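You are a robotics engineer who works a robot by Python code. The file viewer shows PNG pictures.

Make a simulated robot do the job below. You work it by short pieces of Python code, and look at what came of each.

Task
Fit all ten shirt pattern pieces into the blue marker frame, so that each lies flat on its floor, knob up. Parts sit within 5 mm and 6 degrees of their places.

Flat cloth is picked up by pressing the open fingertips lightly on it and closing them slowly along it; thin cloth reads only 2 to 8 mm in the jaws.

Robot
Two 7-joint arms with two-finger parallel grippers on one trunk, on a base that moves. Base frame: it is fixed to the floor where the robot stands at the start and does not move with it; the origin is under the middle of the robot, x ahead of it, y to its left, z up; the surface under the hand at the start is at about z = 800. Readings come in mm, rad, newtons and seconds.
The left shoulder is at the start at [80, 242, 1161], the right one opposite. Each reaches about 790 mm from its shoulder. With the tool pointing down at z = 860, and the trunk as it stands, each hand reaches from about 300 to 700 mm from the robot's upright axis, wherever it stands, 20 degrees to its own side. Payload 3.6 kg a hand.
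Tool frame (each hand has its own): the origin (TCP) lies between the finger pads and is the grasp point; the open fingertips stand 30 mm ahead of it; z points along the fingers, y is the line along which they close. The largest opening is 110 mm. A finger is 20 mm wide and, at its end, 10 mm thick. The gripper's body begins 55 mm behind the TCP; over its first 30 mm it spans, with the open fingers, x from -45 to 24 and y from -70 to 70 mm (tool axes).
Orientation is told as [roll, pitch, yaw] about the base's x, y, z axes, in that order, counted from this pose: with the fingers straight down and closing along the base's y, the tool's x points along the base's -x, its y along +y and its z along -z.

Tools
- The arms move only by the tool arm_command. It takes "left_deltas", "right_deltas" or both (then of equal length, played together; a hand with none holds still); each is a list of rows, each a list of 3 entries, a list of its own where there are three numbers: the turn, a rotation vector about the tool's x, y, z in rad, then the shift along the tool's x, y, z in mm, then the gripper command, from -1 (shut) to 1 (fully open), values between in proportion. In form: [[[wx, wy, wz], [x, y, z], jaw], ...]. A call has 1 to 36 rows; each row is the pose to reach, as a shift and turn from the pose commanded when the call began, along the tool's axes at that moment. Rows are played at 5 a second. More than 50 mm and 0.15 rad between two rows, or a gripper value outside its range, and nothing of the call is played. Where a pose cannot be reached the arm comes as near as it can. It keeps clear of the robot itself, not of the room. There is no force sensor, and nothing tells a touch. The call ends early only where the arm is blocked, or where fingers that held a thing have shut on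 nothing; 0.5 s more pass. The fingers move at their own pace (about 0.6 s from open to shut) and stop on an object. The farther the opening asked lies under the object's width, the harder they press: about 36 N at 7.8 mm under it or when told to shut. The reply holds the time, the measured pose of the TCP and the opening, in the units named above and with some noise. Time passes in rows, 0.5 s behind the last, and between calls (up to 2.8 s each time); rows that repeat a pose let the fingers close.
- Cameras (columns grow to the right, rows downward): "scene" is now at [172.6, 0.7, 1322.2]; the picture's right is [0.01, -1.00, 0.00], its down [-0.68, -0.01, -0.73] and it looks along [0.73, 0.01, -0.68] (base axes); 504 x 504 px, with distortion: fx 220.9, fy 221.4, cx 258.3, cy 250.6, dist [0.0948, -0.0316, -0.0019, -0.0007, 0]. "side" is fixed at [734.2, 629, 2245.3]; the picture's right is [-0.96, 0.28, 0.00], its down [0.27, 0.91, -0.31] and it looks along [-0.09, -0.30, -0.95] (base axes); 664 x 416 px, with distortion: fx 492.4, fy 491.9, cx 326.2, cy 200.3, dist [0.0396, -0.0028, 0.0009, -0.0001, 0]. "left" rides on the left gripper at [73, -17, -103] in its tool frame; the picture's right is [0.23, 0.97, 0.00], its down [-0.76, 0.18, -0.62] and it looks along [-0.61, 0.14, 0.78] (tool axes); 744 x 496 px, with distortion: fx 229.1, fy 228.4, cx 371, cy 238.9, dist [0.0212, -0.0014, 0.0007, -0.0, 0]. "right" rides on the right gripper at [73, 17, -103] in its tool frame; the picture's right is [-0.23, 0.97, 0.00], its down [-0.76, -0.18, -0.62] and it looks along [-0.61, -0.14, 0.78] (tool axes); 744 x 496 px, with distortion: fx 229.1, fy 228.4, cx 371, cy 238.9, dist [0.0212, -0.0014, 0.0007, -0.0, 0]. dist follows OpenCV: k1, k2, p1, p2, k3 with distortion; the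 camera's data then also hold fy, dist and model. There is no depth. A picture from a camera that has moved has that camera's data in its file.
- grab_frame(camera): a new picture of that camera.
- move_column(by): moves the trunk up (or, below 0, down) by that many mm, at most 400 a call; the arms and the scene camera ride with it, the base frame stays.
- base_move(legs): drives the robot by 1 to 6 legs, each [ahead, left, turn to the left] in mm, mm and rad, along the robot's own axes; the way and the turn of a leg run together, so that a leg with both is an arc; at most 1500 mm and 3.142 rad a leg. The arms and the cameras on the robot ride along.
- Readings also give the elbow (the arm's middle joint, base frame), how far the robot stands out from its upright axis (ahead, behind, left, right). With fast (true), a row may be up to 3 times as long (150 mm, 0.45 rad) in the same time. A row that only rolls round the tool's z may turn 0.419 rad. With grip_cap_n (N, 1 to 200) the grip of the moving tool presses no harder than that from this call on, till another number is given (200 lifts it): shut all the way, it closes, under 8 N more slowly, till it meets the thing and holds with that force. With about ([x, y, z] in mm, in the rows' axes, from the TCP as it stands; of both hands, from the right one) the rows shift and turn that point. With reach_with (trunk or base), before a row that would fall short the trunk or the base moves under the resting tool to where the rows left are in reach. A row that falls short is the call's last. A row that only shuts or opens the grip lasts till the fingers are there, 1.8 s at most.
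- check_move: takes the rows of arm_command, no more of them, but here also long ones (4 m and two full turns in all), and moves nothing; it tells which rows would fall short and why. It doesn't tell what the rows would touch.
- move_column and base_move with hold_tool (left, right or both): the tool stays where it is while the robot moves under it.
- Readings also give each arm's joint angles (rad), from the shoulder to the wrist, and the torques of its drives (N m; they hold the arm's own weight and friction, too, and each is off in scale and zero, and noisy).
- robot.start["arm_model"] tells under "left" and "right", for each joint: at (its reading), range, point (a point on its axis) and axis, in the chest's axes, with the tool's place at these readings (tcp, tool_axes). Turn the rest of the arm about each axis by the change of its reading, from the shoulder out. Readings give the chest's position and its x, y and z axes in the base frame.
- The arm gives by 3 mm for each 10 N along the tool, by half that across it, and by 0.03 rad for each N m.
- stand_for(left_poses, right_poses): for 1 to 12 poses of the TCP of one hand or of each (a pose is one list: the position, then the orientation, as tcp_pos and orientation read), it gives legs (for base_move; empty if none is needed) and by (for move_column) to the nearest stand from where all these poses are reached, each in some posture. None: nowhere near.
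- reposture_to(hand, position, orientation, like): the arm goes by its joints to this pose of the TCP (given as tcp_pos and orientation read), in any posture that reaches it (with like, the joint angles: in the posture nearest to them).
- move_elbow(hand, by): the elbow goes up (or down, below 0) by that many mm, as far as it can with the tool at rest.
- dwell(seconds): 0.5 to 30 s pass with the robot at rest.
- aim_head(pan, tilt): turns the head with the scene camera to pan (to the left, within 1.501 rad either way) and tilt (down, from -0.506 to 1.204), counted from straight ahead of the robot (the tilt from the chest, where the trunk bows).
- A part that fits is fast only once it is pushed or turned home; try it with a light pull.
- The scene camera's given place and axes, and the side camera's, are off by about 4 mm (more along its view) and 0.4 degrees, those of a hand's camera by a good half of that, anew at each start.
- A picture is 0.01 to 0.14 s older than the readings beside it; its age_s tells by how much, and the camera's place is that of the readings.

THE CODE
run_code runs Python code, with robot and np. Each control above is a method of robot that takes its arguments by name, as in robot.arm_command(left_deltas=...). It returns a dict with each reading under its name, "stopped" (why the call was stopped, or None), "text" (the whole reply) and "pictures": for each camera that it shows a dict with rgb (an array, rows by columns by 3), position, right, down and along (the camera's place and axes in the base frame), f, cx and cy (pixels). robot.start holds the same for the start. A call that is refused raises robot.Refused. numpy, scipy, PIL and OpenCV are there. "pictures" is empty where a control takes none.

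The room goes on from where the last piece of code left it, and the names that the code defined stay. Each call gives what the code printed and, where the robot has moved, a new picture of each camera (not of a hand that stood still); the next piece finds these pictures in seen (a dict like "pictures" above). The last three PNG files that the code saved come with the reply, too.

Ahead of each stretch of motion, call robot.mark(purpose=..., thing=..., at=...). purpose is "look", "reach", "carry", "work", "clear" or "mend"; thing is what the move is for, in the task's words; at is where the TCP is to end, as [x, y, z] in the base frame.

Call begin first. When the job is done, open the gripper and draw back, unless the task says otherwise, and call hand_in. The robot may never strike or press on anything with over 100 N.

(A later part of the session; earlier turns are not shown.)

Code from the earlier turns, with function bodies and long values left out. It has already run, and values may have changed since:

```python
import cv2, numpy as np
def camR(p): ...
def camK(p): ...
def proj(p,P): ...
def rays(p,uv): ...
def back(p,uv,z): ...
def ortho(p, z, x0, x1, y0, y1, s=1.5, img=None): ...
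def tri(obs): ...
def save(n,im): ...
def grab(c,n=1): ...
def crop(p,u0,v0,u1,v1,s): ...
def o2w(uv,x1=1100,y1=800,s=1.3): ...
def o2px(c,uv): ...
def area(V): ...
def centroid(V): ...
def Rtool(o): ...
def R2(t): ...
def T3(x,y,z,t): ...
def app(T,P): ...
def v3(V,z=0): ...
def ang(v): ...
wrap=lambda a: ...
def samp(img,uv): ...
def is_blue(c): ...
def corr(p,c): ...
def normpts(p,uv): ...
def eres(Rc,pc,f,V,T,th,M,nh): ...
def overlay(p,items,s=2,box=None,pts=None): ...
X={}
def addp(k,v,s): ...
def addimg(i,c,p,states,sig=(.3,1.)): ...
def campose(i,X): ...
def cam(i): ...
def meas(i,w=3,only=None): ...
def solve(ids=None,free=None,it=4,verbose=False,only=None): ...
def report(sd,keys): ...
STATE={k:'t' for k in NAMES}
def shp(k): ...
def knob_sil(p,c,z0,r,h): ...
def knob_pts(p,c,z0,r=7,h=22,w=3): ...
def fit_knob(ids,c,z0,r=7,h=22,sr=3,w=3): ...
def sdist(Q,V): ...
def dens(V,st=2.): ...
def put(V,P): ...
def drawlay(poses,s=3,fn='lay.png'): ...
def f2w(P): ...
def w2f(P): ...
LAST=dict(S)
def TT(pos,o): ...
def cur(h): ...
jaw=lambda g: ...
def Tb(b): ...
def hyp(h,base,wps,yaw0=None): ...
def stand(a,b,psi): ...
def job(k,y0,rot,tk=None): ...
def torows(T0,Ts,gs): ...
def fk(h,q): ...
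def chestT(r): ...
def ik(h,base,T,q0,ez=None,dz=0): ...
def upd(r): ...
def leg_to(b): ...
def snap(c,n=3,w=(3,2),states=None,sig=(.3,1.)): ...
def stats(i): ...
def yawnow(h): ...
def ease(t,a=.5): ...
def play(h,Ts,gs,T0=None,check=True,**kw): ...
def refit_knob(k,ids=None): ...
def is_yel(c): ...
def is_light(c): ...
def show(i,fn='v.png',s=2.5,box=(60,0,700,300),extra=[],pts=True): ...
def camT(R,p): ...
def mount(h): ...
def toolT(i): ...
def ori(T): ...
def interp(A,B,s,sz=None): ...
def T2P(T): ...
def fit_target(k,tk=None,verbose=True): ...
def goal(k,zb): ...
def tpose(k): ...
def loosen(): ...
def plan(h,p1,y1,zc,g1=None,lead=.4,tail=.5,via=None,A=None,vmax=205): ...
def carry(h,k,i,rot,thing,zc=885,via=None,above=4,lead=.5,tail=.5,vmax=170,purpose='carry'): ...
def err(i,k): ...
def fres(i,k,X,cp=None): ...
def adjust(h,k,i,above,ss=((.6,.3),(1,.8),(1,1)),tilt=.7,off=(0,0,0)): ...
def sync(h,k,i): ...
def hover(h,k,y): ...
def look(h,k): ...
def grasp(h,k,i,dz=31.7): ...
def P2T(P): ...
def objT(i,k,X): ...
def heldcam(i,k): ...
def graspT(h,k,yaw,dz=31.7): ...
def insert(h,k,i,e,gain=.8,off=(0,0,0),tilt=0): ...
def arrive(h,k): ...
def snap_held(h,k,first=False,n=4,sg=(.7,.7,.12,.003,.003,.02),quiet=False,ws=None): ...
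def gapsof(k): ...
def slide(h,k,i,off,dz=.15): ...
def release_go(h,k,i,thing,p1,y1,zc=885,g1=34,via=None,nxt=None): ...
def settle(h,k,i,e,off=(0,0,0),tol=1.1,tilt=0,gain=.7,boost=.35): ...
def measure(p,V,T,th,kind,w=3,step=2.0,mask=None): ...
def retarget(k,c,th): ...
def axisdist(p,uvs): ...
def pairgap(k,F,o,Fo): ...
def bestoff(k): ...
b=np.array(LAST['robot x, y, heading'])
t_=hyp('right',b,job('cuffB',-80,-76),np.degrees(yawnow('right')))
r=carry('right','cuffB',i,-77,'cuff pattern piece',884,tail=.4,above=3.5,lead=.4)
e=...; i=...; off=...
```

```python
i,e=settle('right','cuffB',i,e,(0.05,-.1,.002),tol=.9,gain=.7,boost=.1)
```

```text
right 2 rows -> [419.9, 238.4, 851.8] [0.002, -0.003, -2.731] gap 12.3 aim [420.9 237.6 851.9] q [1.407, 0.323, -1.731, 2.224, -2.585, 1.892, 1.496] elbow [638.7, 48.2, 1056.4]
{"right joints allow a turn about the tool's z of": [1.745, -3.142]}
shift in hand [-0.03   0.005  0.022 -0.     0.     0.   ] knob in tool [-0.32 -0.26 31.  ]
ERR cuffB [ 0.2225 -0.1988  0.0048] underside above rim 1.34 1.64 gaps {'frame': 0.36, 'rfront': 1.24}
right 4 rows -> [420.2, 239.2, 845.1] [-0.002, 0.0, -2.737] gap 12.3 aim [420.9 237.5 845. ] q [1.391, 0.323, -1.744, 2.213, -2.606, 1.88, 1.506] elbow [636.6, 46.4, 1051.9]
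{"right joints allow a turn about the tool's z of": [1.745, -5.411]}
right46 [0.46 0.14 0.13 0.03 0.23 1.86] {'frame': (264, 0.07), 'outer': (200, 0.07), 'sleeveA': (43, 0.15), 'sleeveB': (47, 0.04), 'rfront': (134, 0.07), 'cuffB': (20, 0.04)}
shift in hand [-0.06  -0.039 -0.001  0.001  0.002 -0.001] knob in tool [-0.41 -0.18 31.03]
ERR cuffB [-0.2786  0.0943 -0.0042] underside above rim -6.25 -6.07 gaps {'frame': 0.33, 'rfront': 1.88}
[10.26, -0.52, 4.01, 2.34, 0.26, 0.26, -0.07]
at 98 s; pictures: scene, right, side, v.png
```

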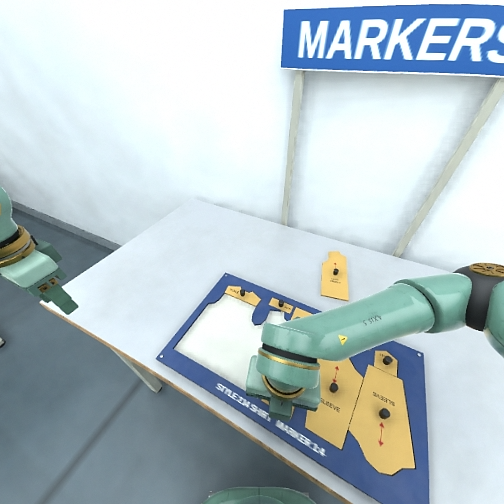

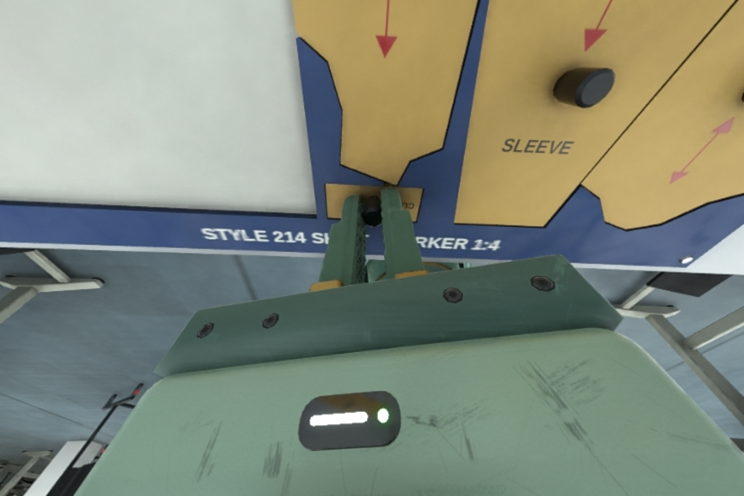

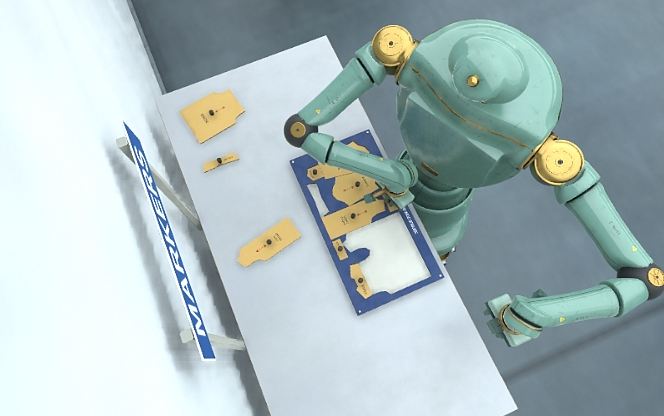

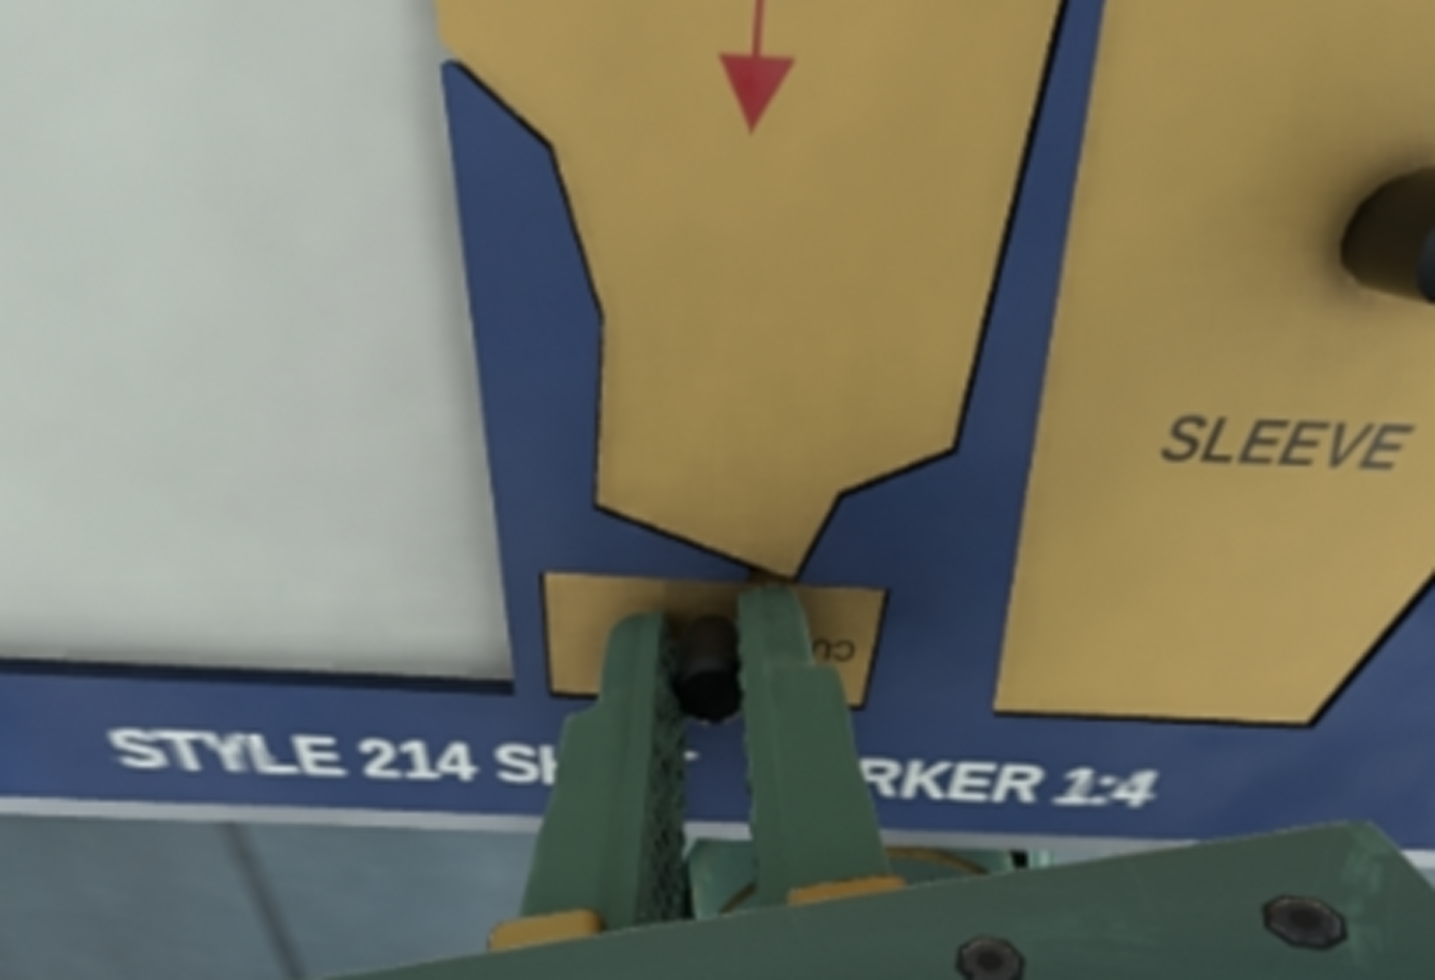

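```python
def release_go(h,k,i,thing,p1,y1,zc=885,g1=34,via=None,nxt=None,g0=26):
    A=toolT(i);P=T2P(objT(i,k,X)[0])[[0,1,5]]
    robot.mark(purpose='clear',thing=thing,at=(A[:3,3]+[0,0,35]).tolist())
    r=play(h,[A],[g0],A,check=False)
    STATE[k]='f';addp('P_'+k+'_f',P,[.5,.5,.01])
    if nxt: robot.mark(purpose='reach',thing=nxt,at=[float(p1[0]),float(p1[1]),838.])
    else: robot.mark(purpose='clear',thing=thing,at=[float(a) for a in p1])
    Ts,gs=plan(h,p1,np.radians(y1),zc,g1,.4,.1,via,A)
    return play(h,Ts,gs,A)
b=np.array(LAST['robot x, y, heading']);refit_knob('collar');t_=hyp('right',b,job('collar',-95,-90),np.degrees(yawnow('right')));print(t_);assert t_=='ok'
r=release_go('right','cuffB',i,'cuff pattern piece',hover('right','collar',-95),-95,zc=882,g1=36,nxt='collar pattern piece',g0=22)
i=look('right','collar');show(i,box=(200,0,600,300),s=3)
```

```text
knob collar [889.95 -40.11   6.49  17.46] 14 0.41
ok
right 1 rows -> [419.6, 238.2, 844.4] [0.0, 0.0, -2.737] gap 22.4 aim [420.5 237.7 844.7] q [1.391, 0.321, -1.745, 2.213, -2.606, 1.88, 1.508] elbow [636.6, 46.4, 1051.9]
{"right joints allow a turn about the tool's z of": [1.745, -5.411]}
right 20 rows -> [891.2, -37.6, 872.7] [-0.001, -0.004, -1.658] gap 34.3 aim [890.2 -40.1 871.9] q [1.693, 1.075, -1.855, 1.115, -1.888, 1.513, -1.312] elbow [646.7, -170.7, 1145.1]
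{"right joints allow a turn about the tool's z of": [4.363, -1.571]}
right47 [-0.01  0.09  0.07 -0.38  0.11  0.7 ] {'outer': (31, 0.02), 'collar': (93, 0.07), 'back': (44, 0.19)}
knob collar [889.93 -40.1    6.49  17.46] 15 0.41
collar [[16.66, -60.76], [12.19, -2.56], [15.69, 55.66], [-14.05, 46.71], [-9.65, -2.33], [-13.24, -52.23]] knob [ 1.40280822 -2.76279905] [ 1.56377215 -2.6683898 ]
target collar [ 208.5834 -346.7315   -0.0125    0.6686] min gap 0.61
placed sleeveA [0.4142 0.4608 0.0031]
placed cuffA [-0.6263  0.3074  0.0028]
placed yoke [0.4567 0.6661 0.0012]
placed sleeveB [0.1977 0.6931 0.0008]
placed cuffB [-0.2786  0.0943 -0.0042]
placed pocket [0.5087 0.5484 0.0009]
placed rfront [0.3017 0.191  0.0005]
at 103 s; pictures: scene, right, side, v.png
```

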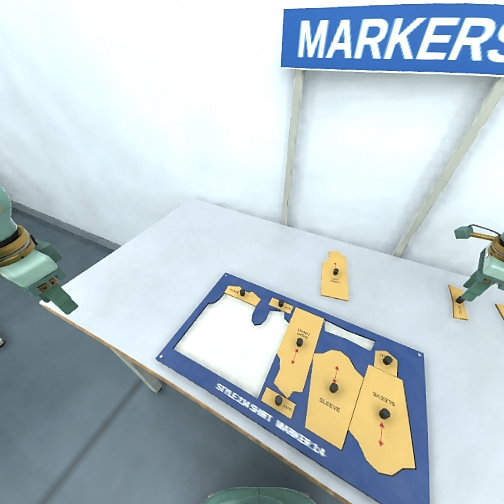

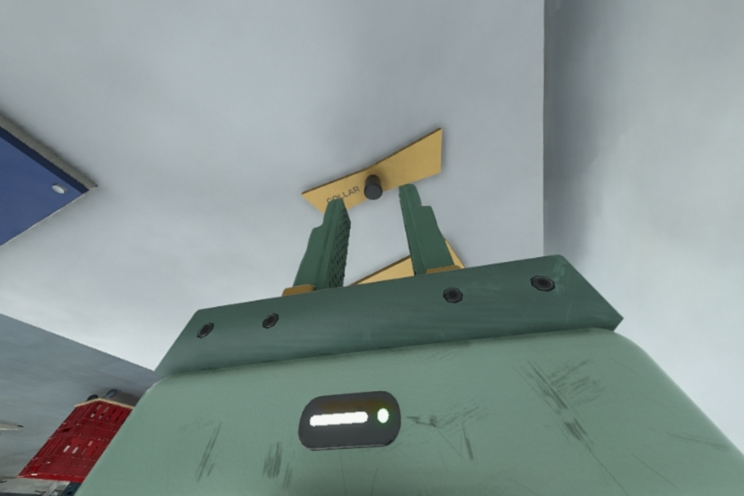

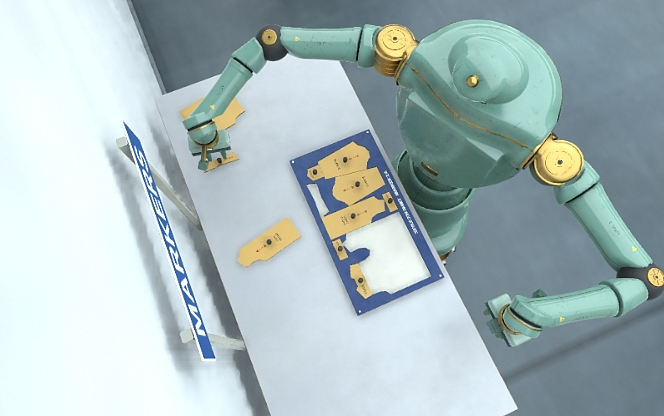

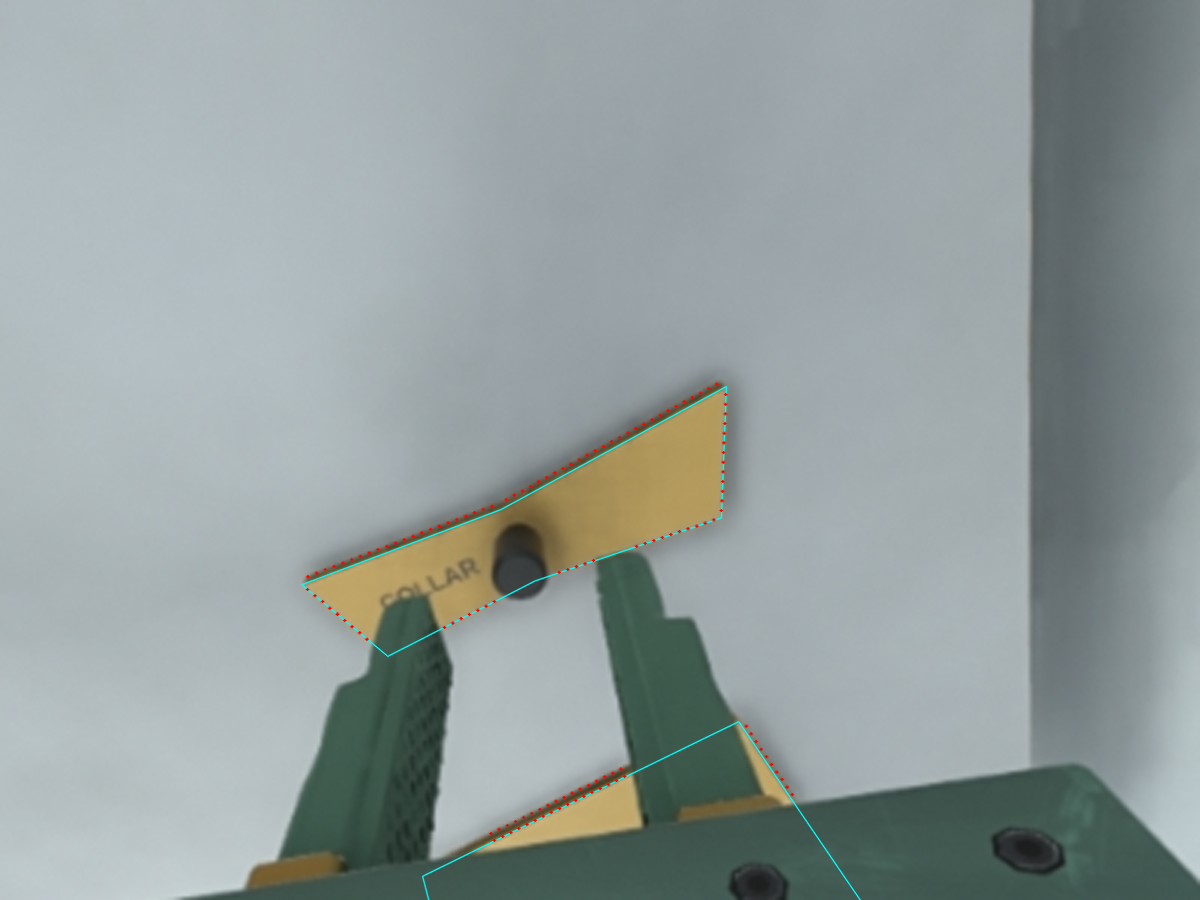

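```python
i=grasp('right','collar',i,32.2)
r=carry('right','collar',i,-90,'collar pattern piece',882,tail=.4,above=3.5,lead=.3)
if not r['stopped']: i,e=arrive('right','collar');gapsof('collar');off=bestoff('collar')
```

```text
right 5 rows -> [890.2, -37.7, 838.4] [0.001, -0.002, -1.656] gap 12.2 aim [890.2 -40.1 838.1] q [1.602, 1.045, -1.836, 1.072, -1.854, 1.421, -1.293] elbow [649.1, -163.8, 1127.6]
{"right joints allow a turn about the tool's z of": [4.363, -1.571]}
right48 [-0.06  0.1  -0.08 -0.06 -0.12 -0.1 ] {'outer': (8, 0.03), 'collar': (128, 0.07)}
shift in hand [ 1.343 -0.208  0.146  0.002 -0.     0.   ] knob in tool [-1.7  -0.3  32.34]
right 19 rows -> [628.3, 165.5, 857.2] [-0.008, -0.005, 3.059] gap 12.2 aim [629.8 167.2 855.7] q [1.518, 0.883, -1.693, 2.047, -2.323, 1.639, 1.375] elbow [661.6, -117.2, 1109.2]
{"right joints allow a turn about the tool's z of": [2.094, -4.712]}
right49 [ 0.94 -1.52 -0.46 -0.51 -0.11 -0.54] {'frame': (62, 0.05), 'outer': (150, 0.07), 'sleeveA': (26, 0.33), 'cuffA': (16, 0.23), 'yoke': (27, 0.28), 'lfront': (147, 0.06), 'pocket': (15, 0.1), 'rfront': (29, 0.11), 'collar': (38, 0.06)}
shift in hand [-0.082 -0.103  0.035  0.001  0.    -0.001] knob in tool [-1.74 -0.11 32.33]
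target collar [ 208.5667 -346.6661   -0.0125    0.6537] min gap 0.54
ERR collar [-1.7925 -3.1366  0.0049] underside above rim 3.75 4.97 gaps {'frame': -2.82, 'pocket': 4.93, 'rfront': 4.39}
[[0.66, 0.64, 0.62], [0.68, 0.68, 0.67], [3.58, 0.64, 0.61], [0.67, 0.68, 0.68], [0.61, 0.65, 0.68], [0.7, 0.63, 0.56]]
best [0.03 0.02 0.08] gap 0.59
at 109 s; pictures: scene, right, side, v.png
```

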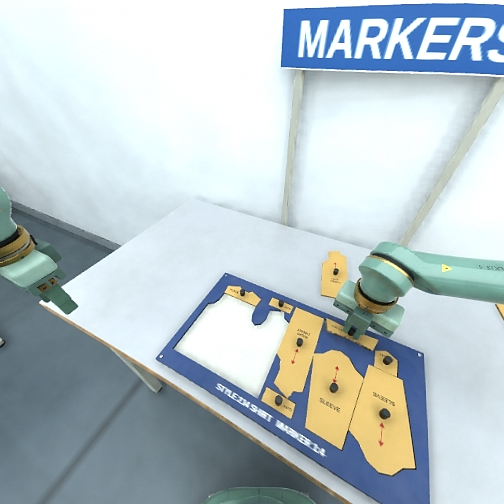

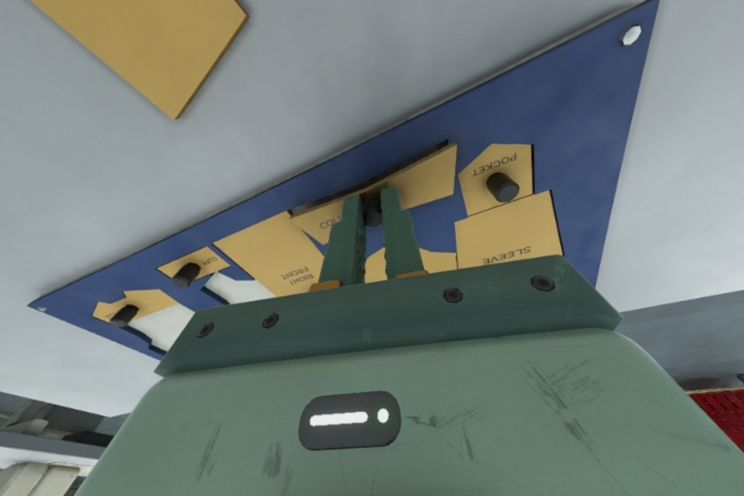

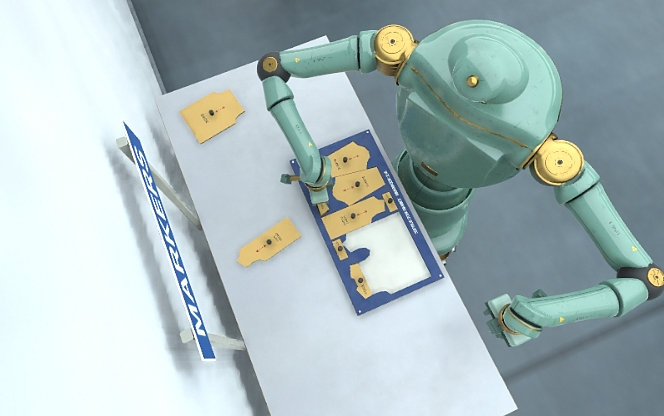

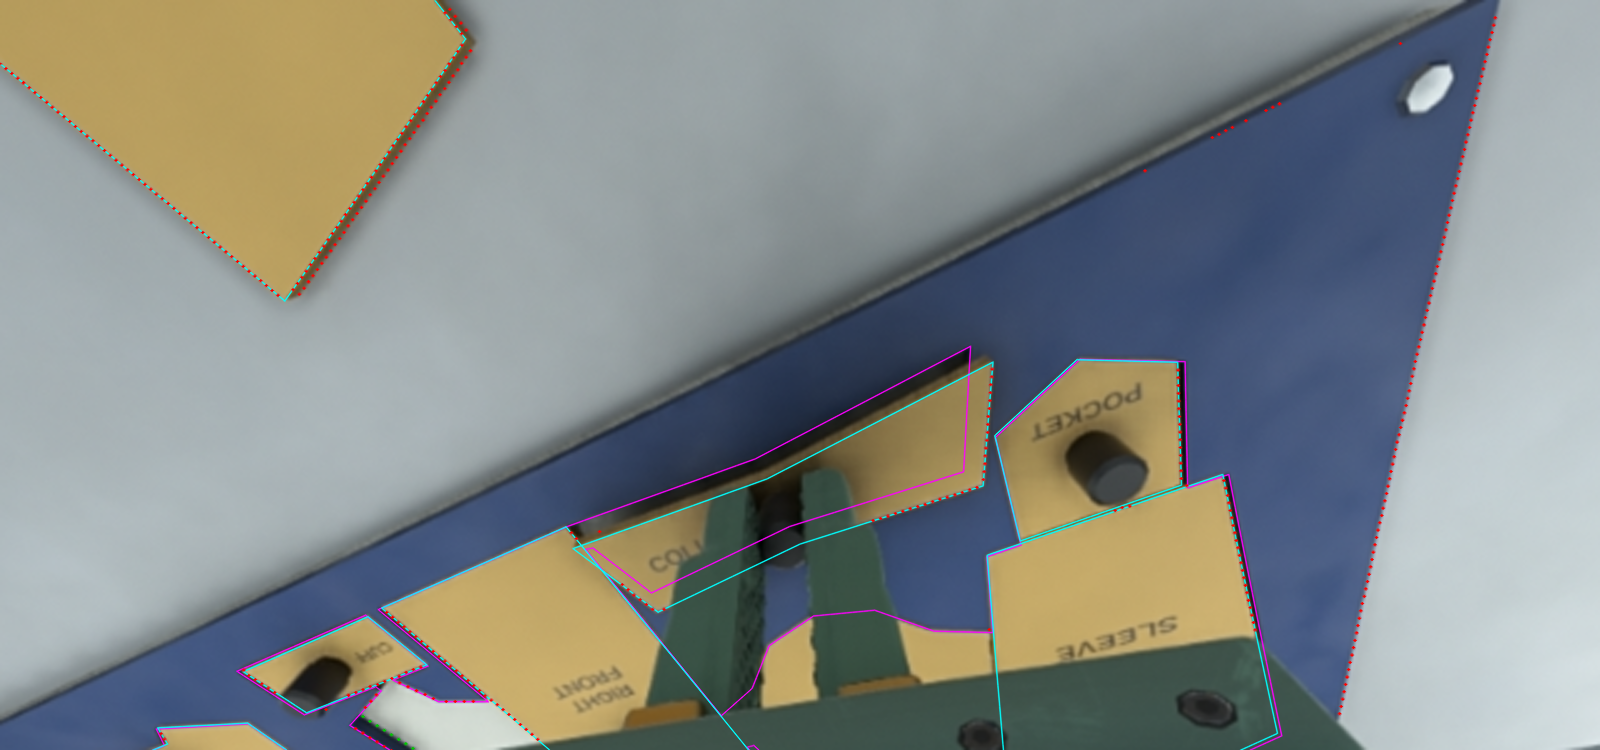

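```python
i,e=settle('right','collar',i,e,(0,0,0),tol=.9,gain=.7,boost=.3,tilt=.6)
```

```text
right 2 rows -> [632.3, 168.3, 852.9] [-0.001, 0.0, 3.05] gap 12.2 aim [630.  167.5 853.2] q [1.513, 0.864, -1.696, 2.026, -2.33, 1.642, 1.384] elbow [660.6, -111.5, 1106.5]
{"right joints allow a turn about the tool's z of": [2.094, -4.712]}
shift in hand [-0.021 -0.006  0.022  0.001  0.     0.   ] knob in tool [-1.82 -0.16 32.29]
ERR collar [ 0.6773  0.2674 -0.0034] underside above rim 0.69 1.11 gaps {'frame': -0.2, 'rfront': 1.2}
right 4 rows -> [631.7, 167.0, 845.3] [0.001, 0.0, 3.05] gap 12.2 aim [630.  167.4 846.3] q [1.497, 0.86, -1.7, 2.019, -2.34, 1.63, 1.389] elbow [664.3, -113.4, 1102.5]
{"right joints allow a turn about the tool's z of": [1.92, -4.712]}
right51 [ 0.81  0.02  0.16 -0.11 -0.68 -0.6 ] {'frame': (60, 0.07), 'outer': (236, 0.06), 'sleeveA': (29, 0.1), 'cuffA': (17, 0.16), 'yoke': (27, 0.17), 'lfront': (159, 0.06), 'pocket': (16, 0.04), 'rfront': (24, 0.07), 'collar': (41, 0.04)}
shift in hand [ 0.081 -0.017  0.153  0.003  0.001 -0.   ] knob in tool [-1.81 -0.15 32.13]
ERR collar [-0.2096 -0.2162 -0.0038] underside above rim -6.43 -5.74 gaps {'frame': 0.15, 'rfront': 1.61}
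[12.85, 0.94, 5.65, 1.16, 0.04, 0.13, -0.03]
at 111 s; pictures: scene, right, side, v.png
```

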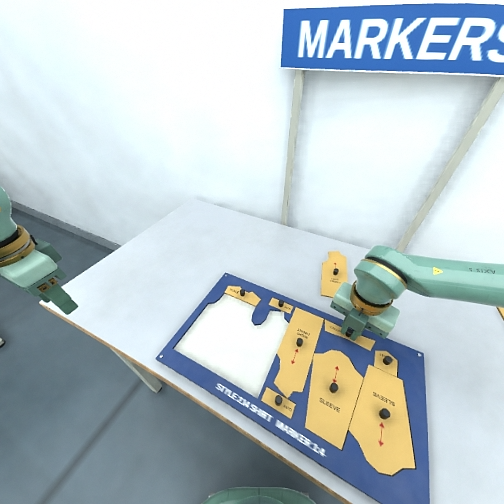

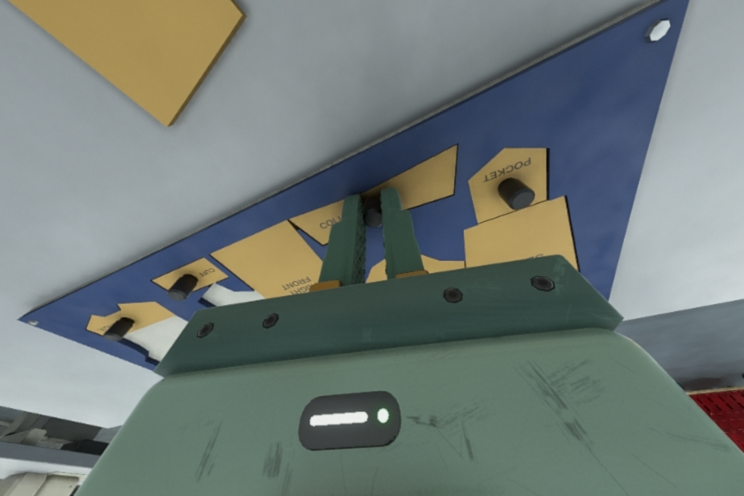

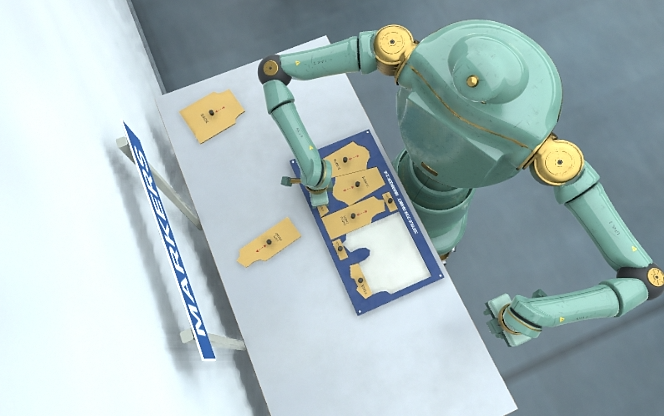

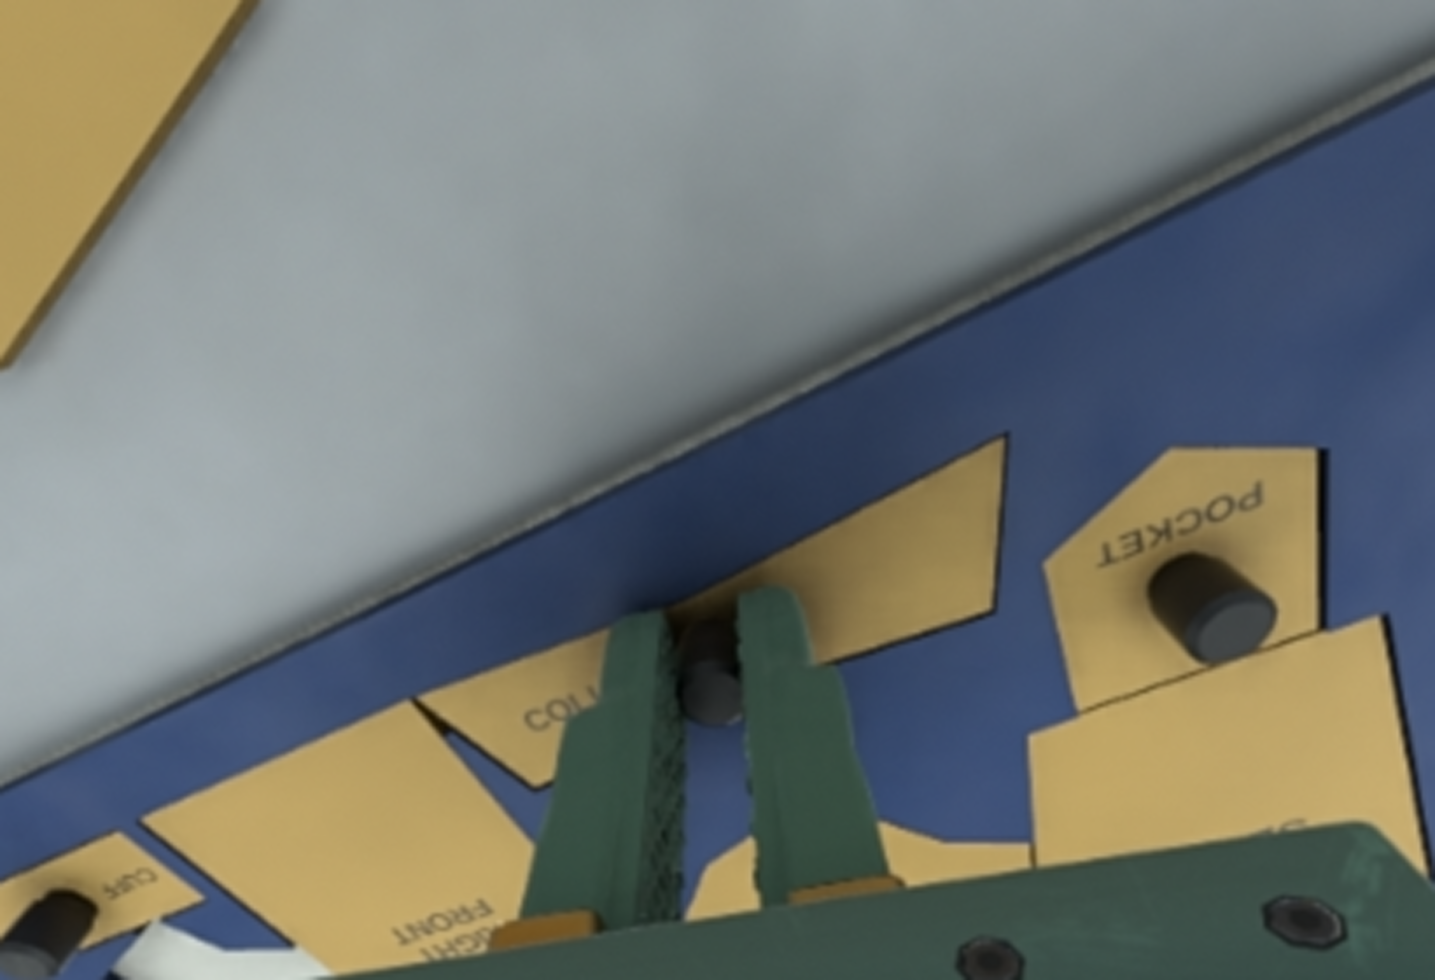

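```python
b=np.array(LAST['robot x, y, heading']);refit_knob('back');t_=hyp('right',b,job('back',-240,169),np.degrees(yawnow('right')));print(t_);assert t_=='ok'
r=release_go('right','collar',i,'collar pattern piece',hover('right','back',-240),-240,zc=882,g1=36,nxt='back pattern piece',g0=24)
i=look('right','back');show(i,box=(200,0,600,300),s=3)
```

```text
knob back [ 878.8  -210.87    6.61   16.82] 12 0.32
ok
right 1 rows -> [631.9, 166.7, 845.3] [0.002, -0.003, 3.051] gap 24.2 aim [629.7 167.1 845.9] q [1.497, 0.862, -1.7, 2.019, -2.34, 1.632, 1.388] elbow [662.8, -110.1, 1103.6]
{"right joints allow a turn about the tool's z of": [1.92, -4.712]}
right 18 rows -> [881.1, -209.9, 872.0] [0.005, -0.005, 2.101] gap 36.4 aim [ 878.7 -210.9  871.9] q [1.484, 1.34, -1.606, 0.998, -1.918, 1.555, 0.812] elbow [604.8, -242.9, 1136.7]
{"right joints allow a turn about the tool's z of": [2.094, -3.84]}
right52 [ 0.76 -0.37 -0.63  0.55  1.26 -0.02] {'back': (239, 0.06)}
knob back [ 878.58 -210.52    6.54   17.16] 13 0.38
back [[-87.45, 68.89], [-88.33, -69.87], [42.55, -70.68], [50.53, -57.83], [66.83, -51.84], [90.5, -50.98], [91.04, 47.93], [67.56, 48.98], [51.3, 55.05], [43.39, 68.13]] knob [-3.46434312 -0.5635323 ] [-3.12810609 -1.00238897]
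target back [ 89.5314 -69.2416   0.0005   0.6827] min gap 0.49
placed sleeveA [0.575  0.392  0.0004]
placed cuffA [-0.5707  0.496   0.0038]
placed yoke [0.5427 0.6822 0.0012]
placed sleeveB [0.3401 0.7061 0.0009]
placed cuffB [-0.2786  0.0943 -0.0042]
placed collar [-0.2096 -0.2162 -0.0038]
placed pocket [0.499  0.4691 0.0013]
placed rfront [0.2605 0.2704 0.0005]
at 115 s; pictures: scene, right, side, v.png
```

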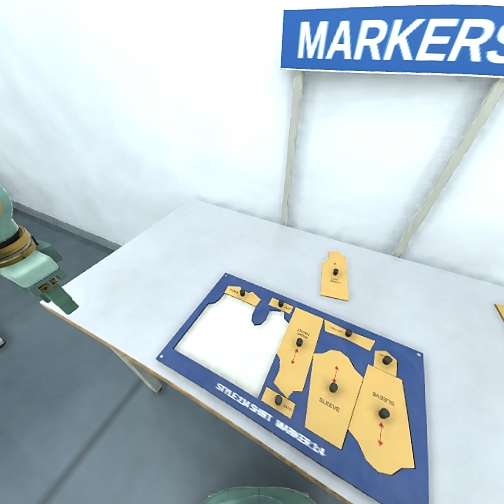

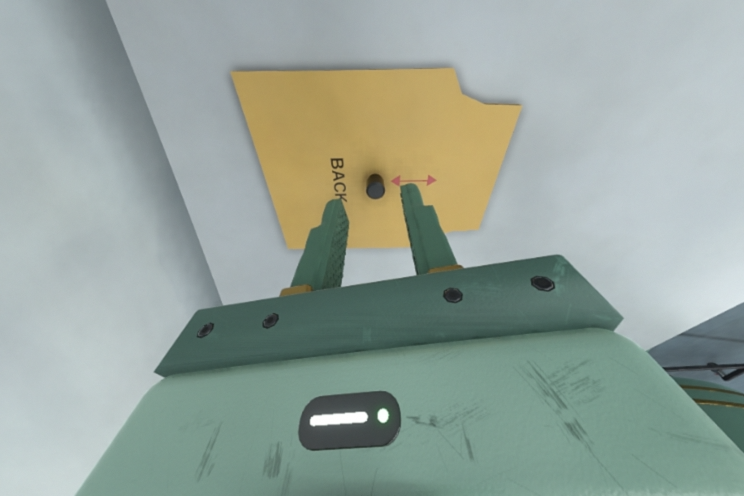

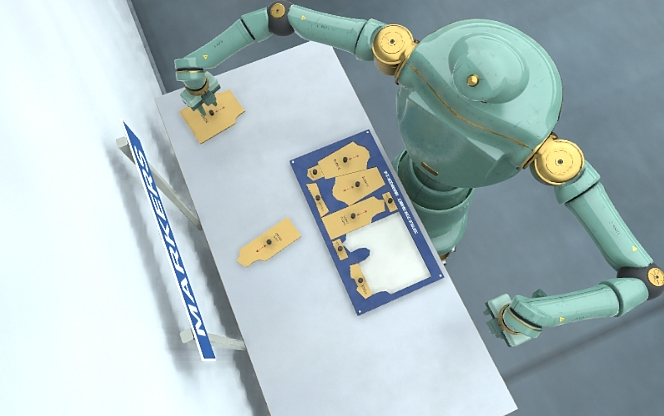

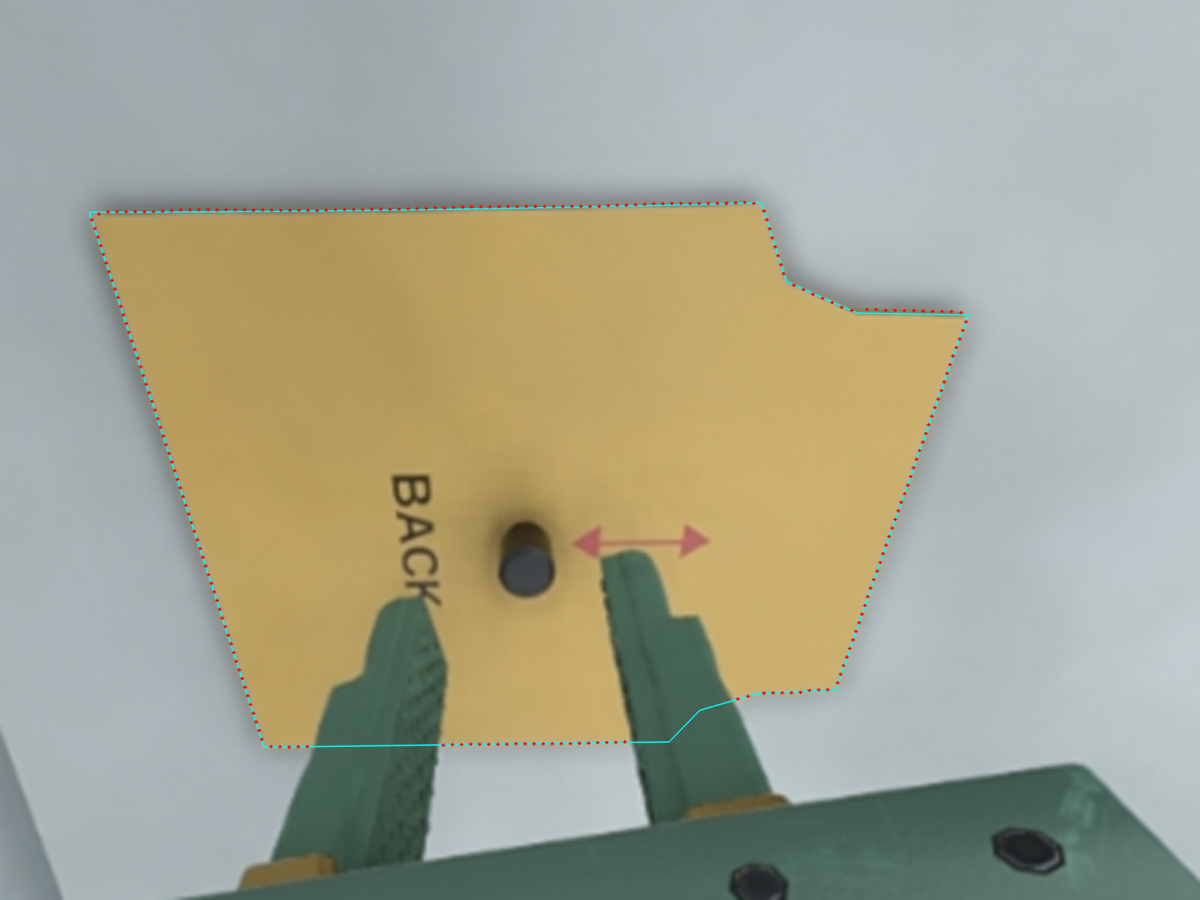

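```python
i=grasp('right','back',i,31.3)
r=carry('right','back',i,169,'back pattern piece',886,tail=.6,above=4.5,lead=.4,via=(690,140))
if not r['stopped']: i,e=arrive('right','back');gapsof('back');off=bestoff('back');print(T2P(objT(i,'back',X)[0]))
```

```text
right 5 rows -> [878.7, -209.3, 836.7] [-0.003, 0.002, 2.1] gap 12.8 aim [ 878.5 -210.6  837.2] q [1.384, 1.311, -1.602, 0.963, -1.84, 1.435, 0.845] elbow [608.5, -239.8, 1124.9]
{"right joints allow a turn about the tool's z of": [2.094, -3.84]}
right53 [0. 0. 0. 0. 0. 0.] {'back': (288, 0.11)}
shift in hand [-0.89  -1.079 -0.849 -0.002  0.    -0.002] knob in tool [ 1.01 -0.43 31.26]
right 32 rows -> [472.6, 426.0, 854.4] [-0.001, -0.006, -1.235] gap 12.8 aim [469.6 427.8 855.6] q [1.625, -0.108, -1.824, 1.349, -2.093, 1.569, -0.302] elbow [581.7, 169.9, 1125.1]
{"right joints allow a turn about the tool's z of": [3.665, -2.793]}
right54 [-0.47 -0.44  0.97  1.   -0.05 -0.2 ] {'frame': (15, 0.21), 'outer': (345, 0.08), 'yoke': (56, 0.13), 'lfront': (96, 0.09), 'back': (133, 0.06)}
shift in hand [-0.043  0.061  0.065 -0.    -0.001 -0.001] knob in tool [ 1.08 -0.45 31.17]
target back [ 89.4459 -69.247    0.0007   0.7457] min gap 0.65
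ERR back [ 3.0793 -2.2539 -0.0075] underside above rim 3.44 4.55 gaps {'frame': -2.82, 'yoke': -2.14}
[[0.76, 0.75, 0.73], [13.79, 66.03, 13.78], [0.87, 0.84, 0.81], [0.76, 0.77, 0.78], [0.69, 0.68, 0.68], [10.56, 30.72, 10.55], [0.67, 0.69, 0.71], [0.65, 0.71, 0.77], [0.7, 0.68, 0.66], [0.74, 0.76, 0.78]]
best [-0.07 -0.03  0.02] gap 0.67
[475.46595582 427.87811355 823.91077015  -0.00724505  -0.00077259   0.12370816]
at 124 s; pictures: scene, right, side, v.png
```

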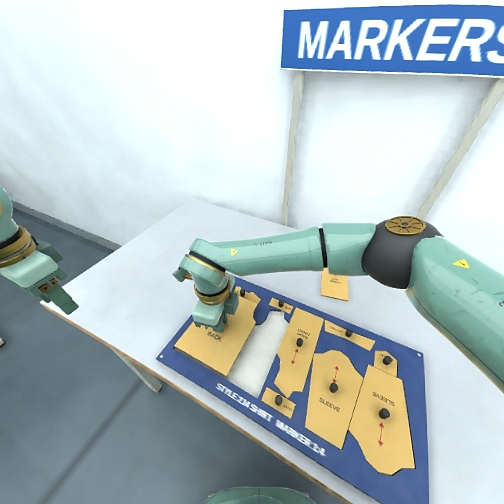

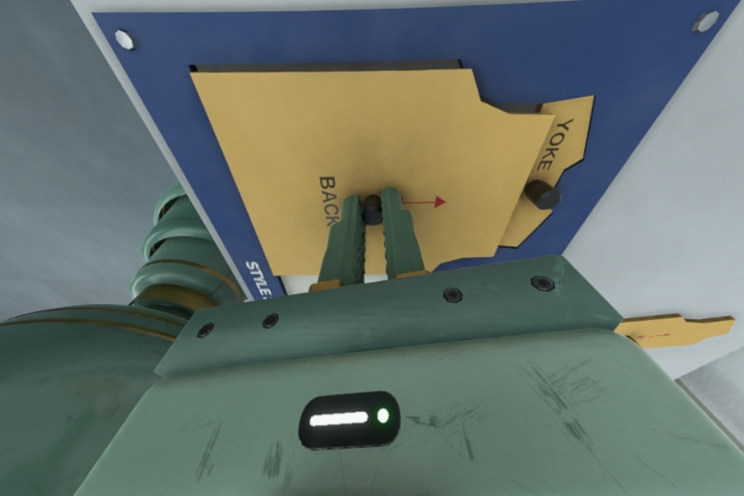

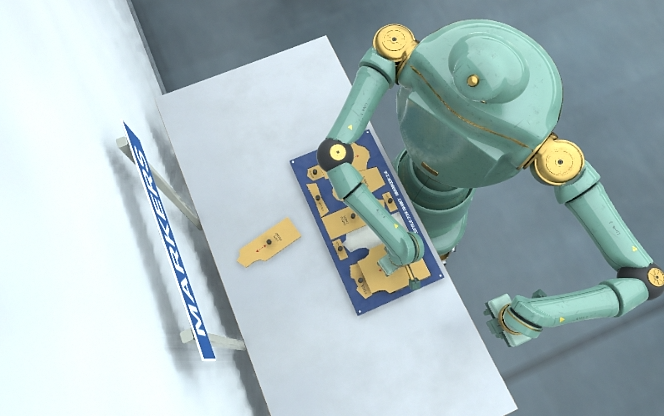

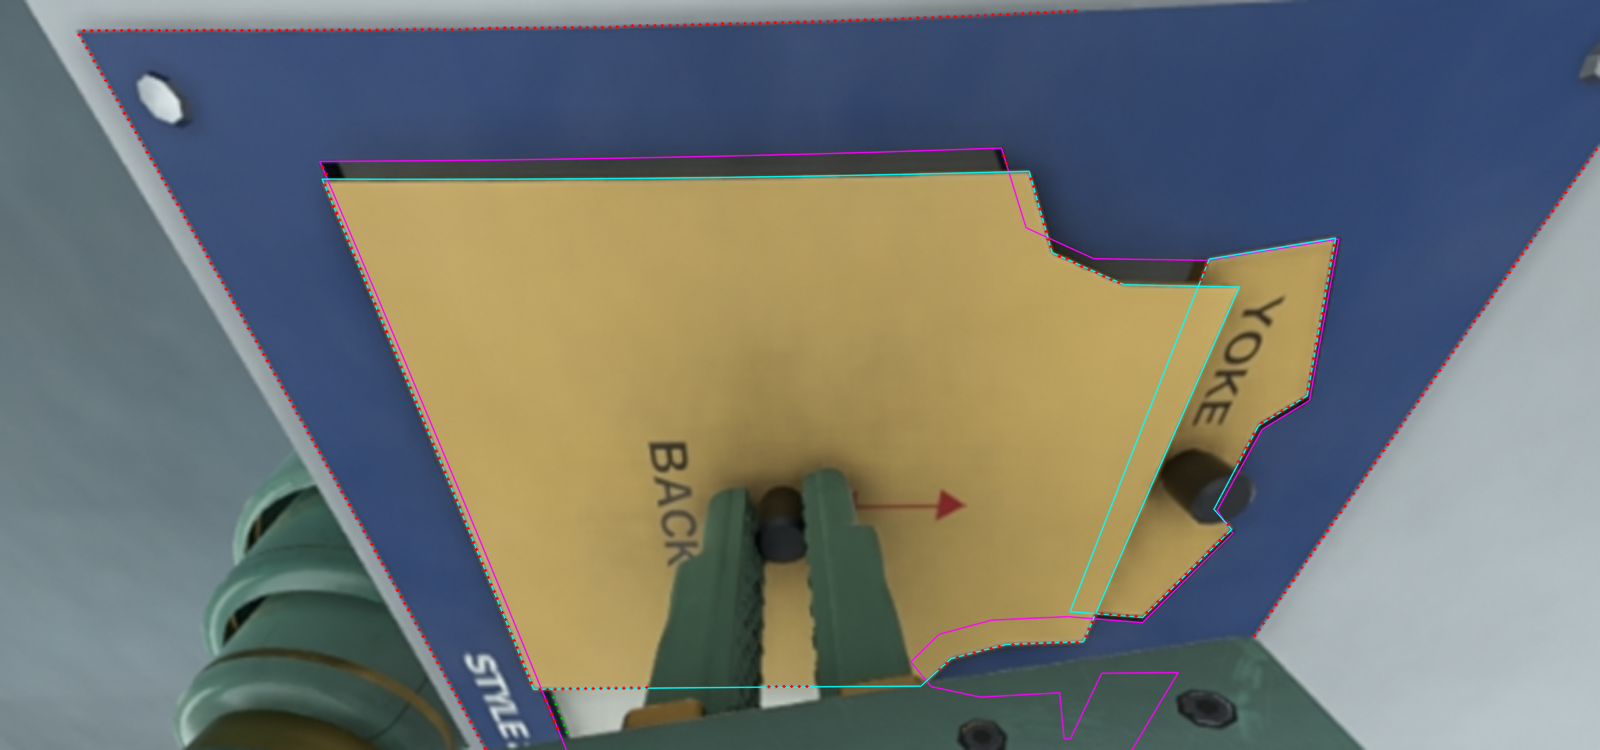

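```python
i,e=settle('right','back',i,e,(0,0,0),tol=.8,gain=.7,boost=0.,tilt=.5)
```

```text
right 2 rows -> [468.8, 429.4, 850.7] [0.005, 0.003, -1.229] gap 12.8 aim [469.6 427.8 852. ] q [1.616, -0.115, -1.826, 1.351, -2.103, 1.555, -0.293] elbow [575.7, 169.5, 1117.3]
{"right joints allow a turn about the tool's z of": [3.665, -2.793]}
shift in hand [-0.014  0.03   0.056  0.    -0.001 -0.   ] knob in tool [ 1.18 -0.48 31.01]
ERR back [-0.5635  0.7555  0.0012] underside above rim -0.38 0.88 gaps {'frame': -0.16, 'yoke': 1.92}
right 4 rows -> [469.4, 427.8, 844.6] [0.002, 0.003, -1.226] gap 12.8 aim [469.3 427.8 845. ] q [1.604, -0.117, -1.833, 1.342, -2.107, 1.546, -0.293] elbow [578.6, 169.1, 1114.7]
{"right joints allow a turn about the tool's z of": [3.665, -2.793]}
right56 [ 0.37  0.11  0.99  0.05  1.15 -0.05] {'frame': (23, 0.18), 'outer': (388, 0.06), 'yoke': (56, 0.06), 'lfront': (95, 0.08), 'back': (129, 0.05)}
shift in hand [ 0.07  -0.012 -0.029 -0.     0.001 -0.   ] knob in tool [ 1.15 -0.43 31.02]
ERR back [-0.5958  0.0014  0.001 ] underside above rim -5.93 -5.29 gaps {'frame': 0.11, 'yoke': 1.94}
[14.76, -1.39, 6.52, 0.28, -0.14, -0.03, -0.03]
at 126 s; pictures: scene, right, side, v.png
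```

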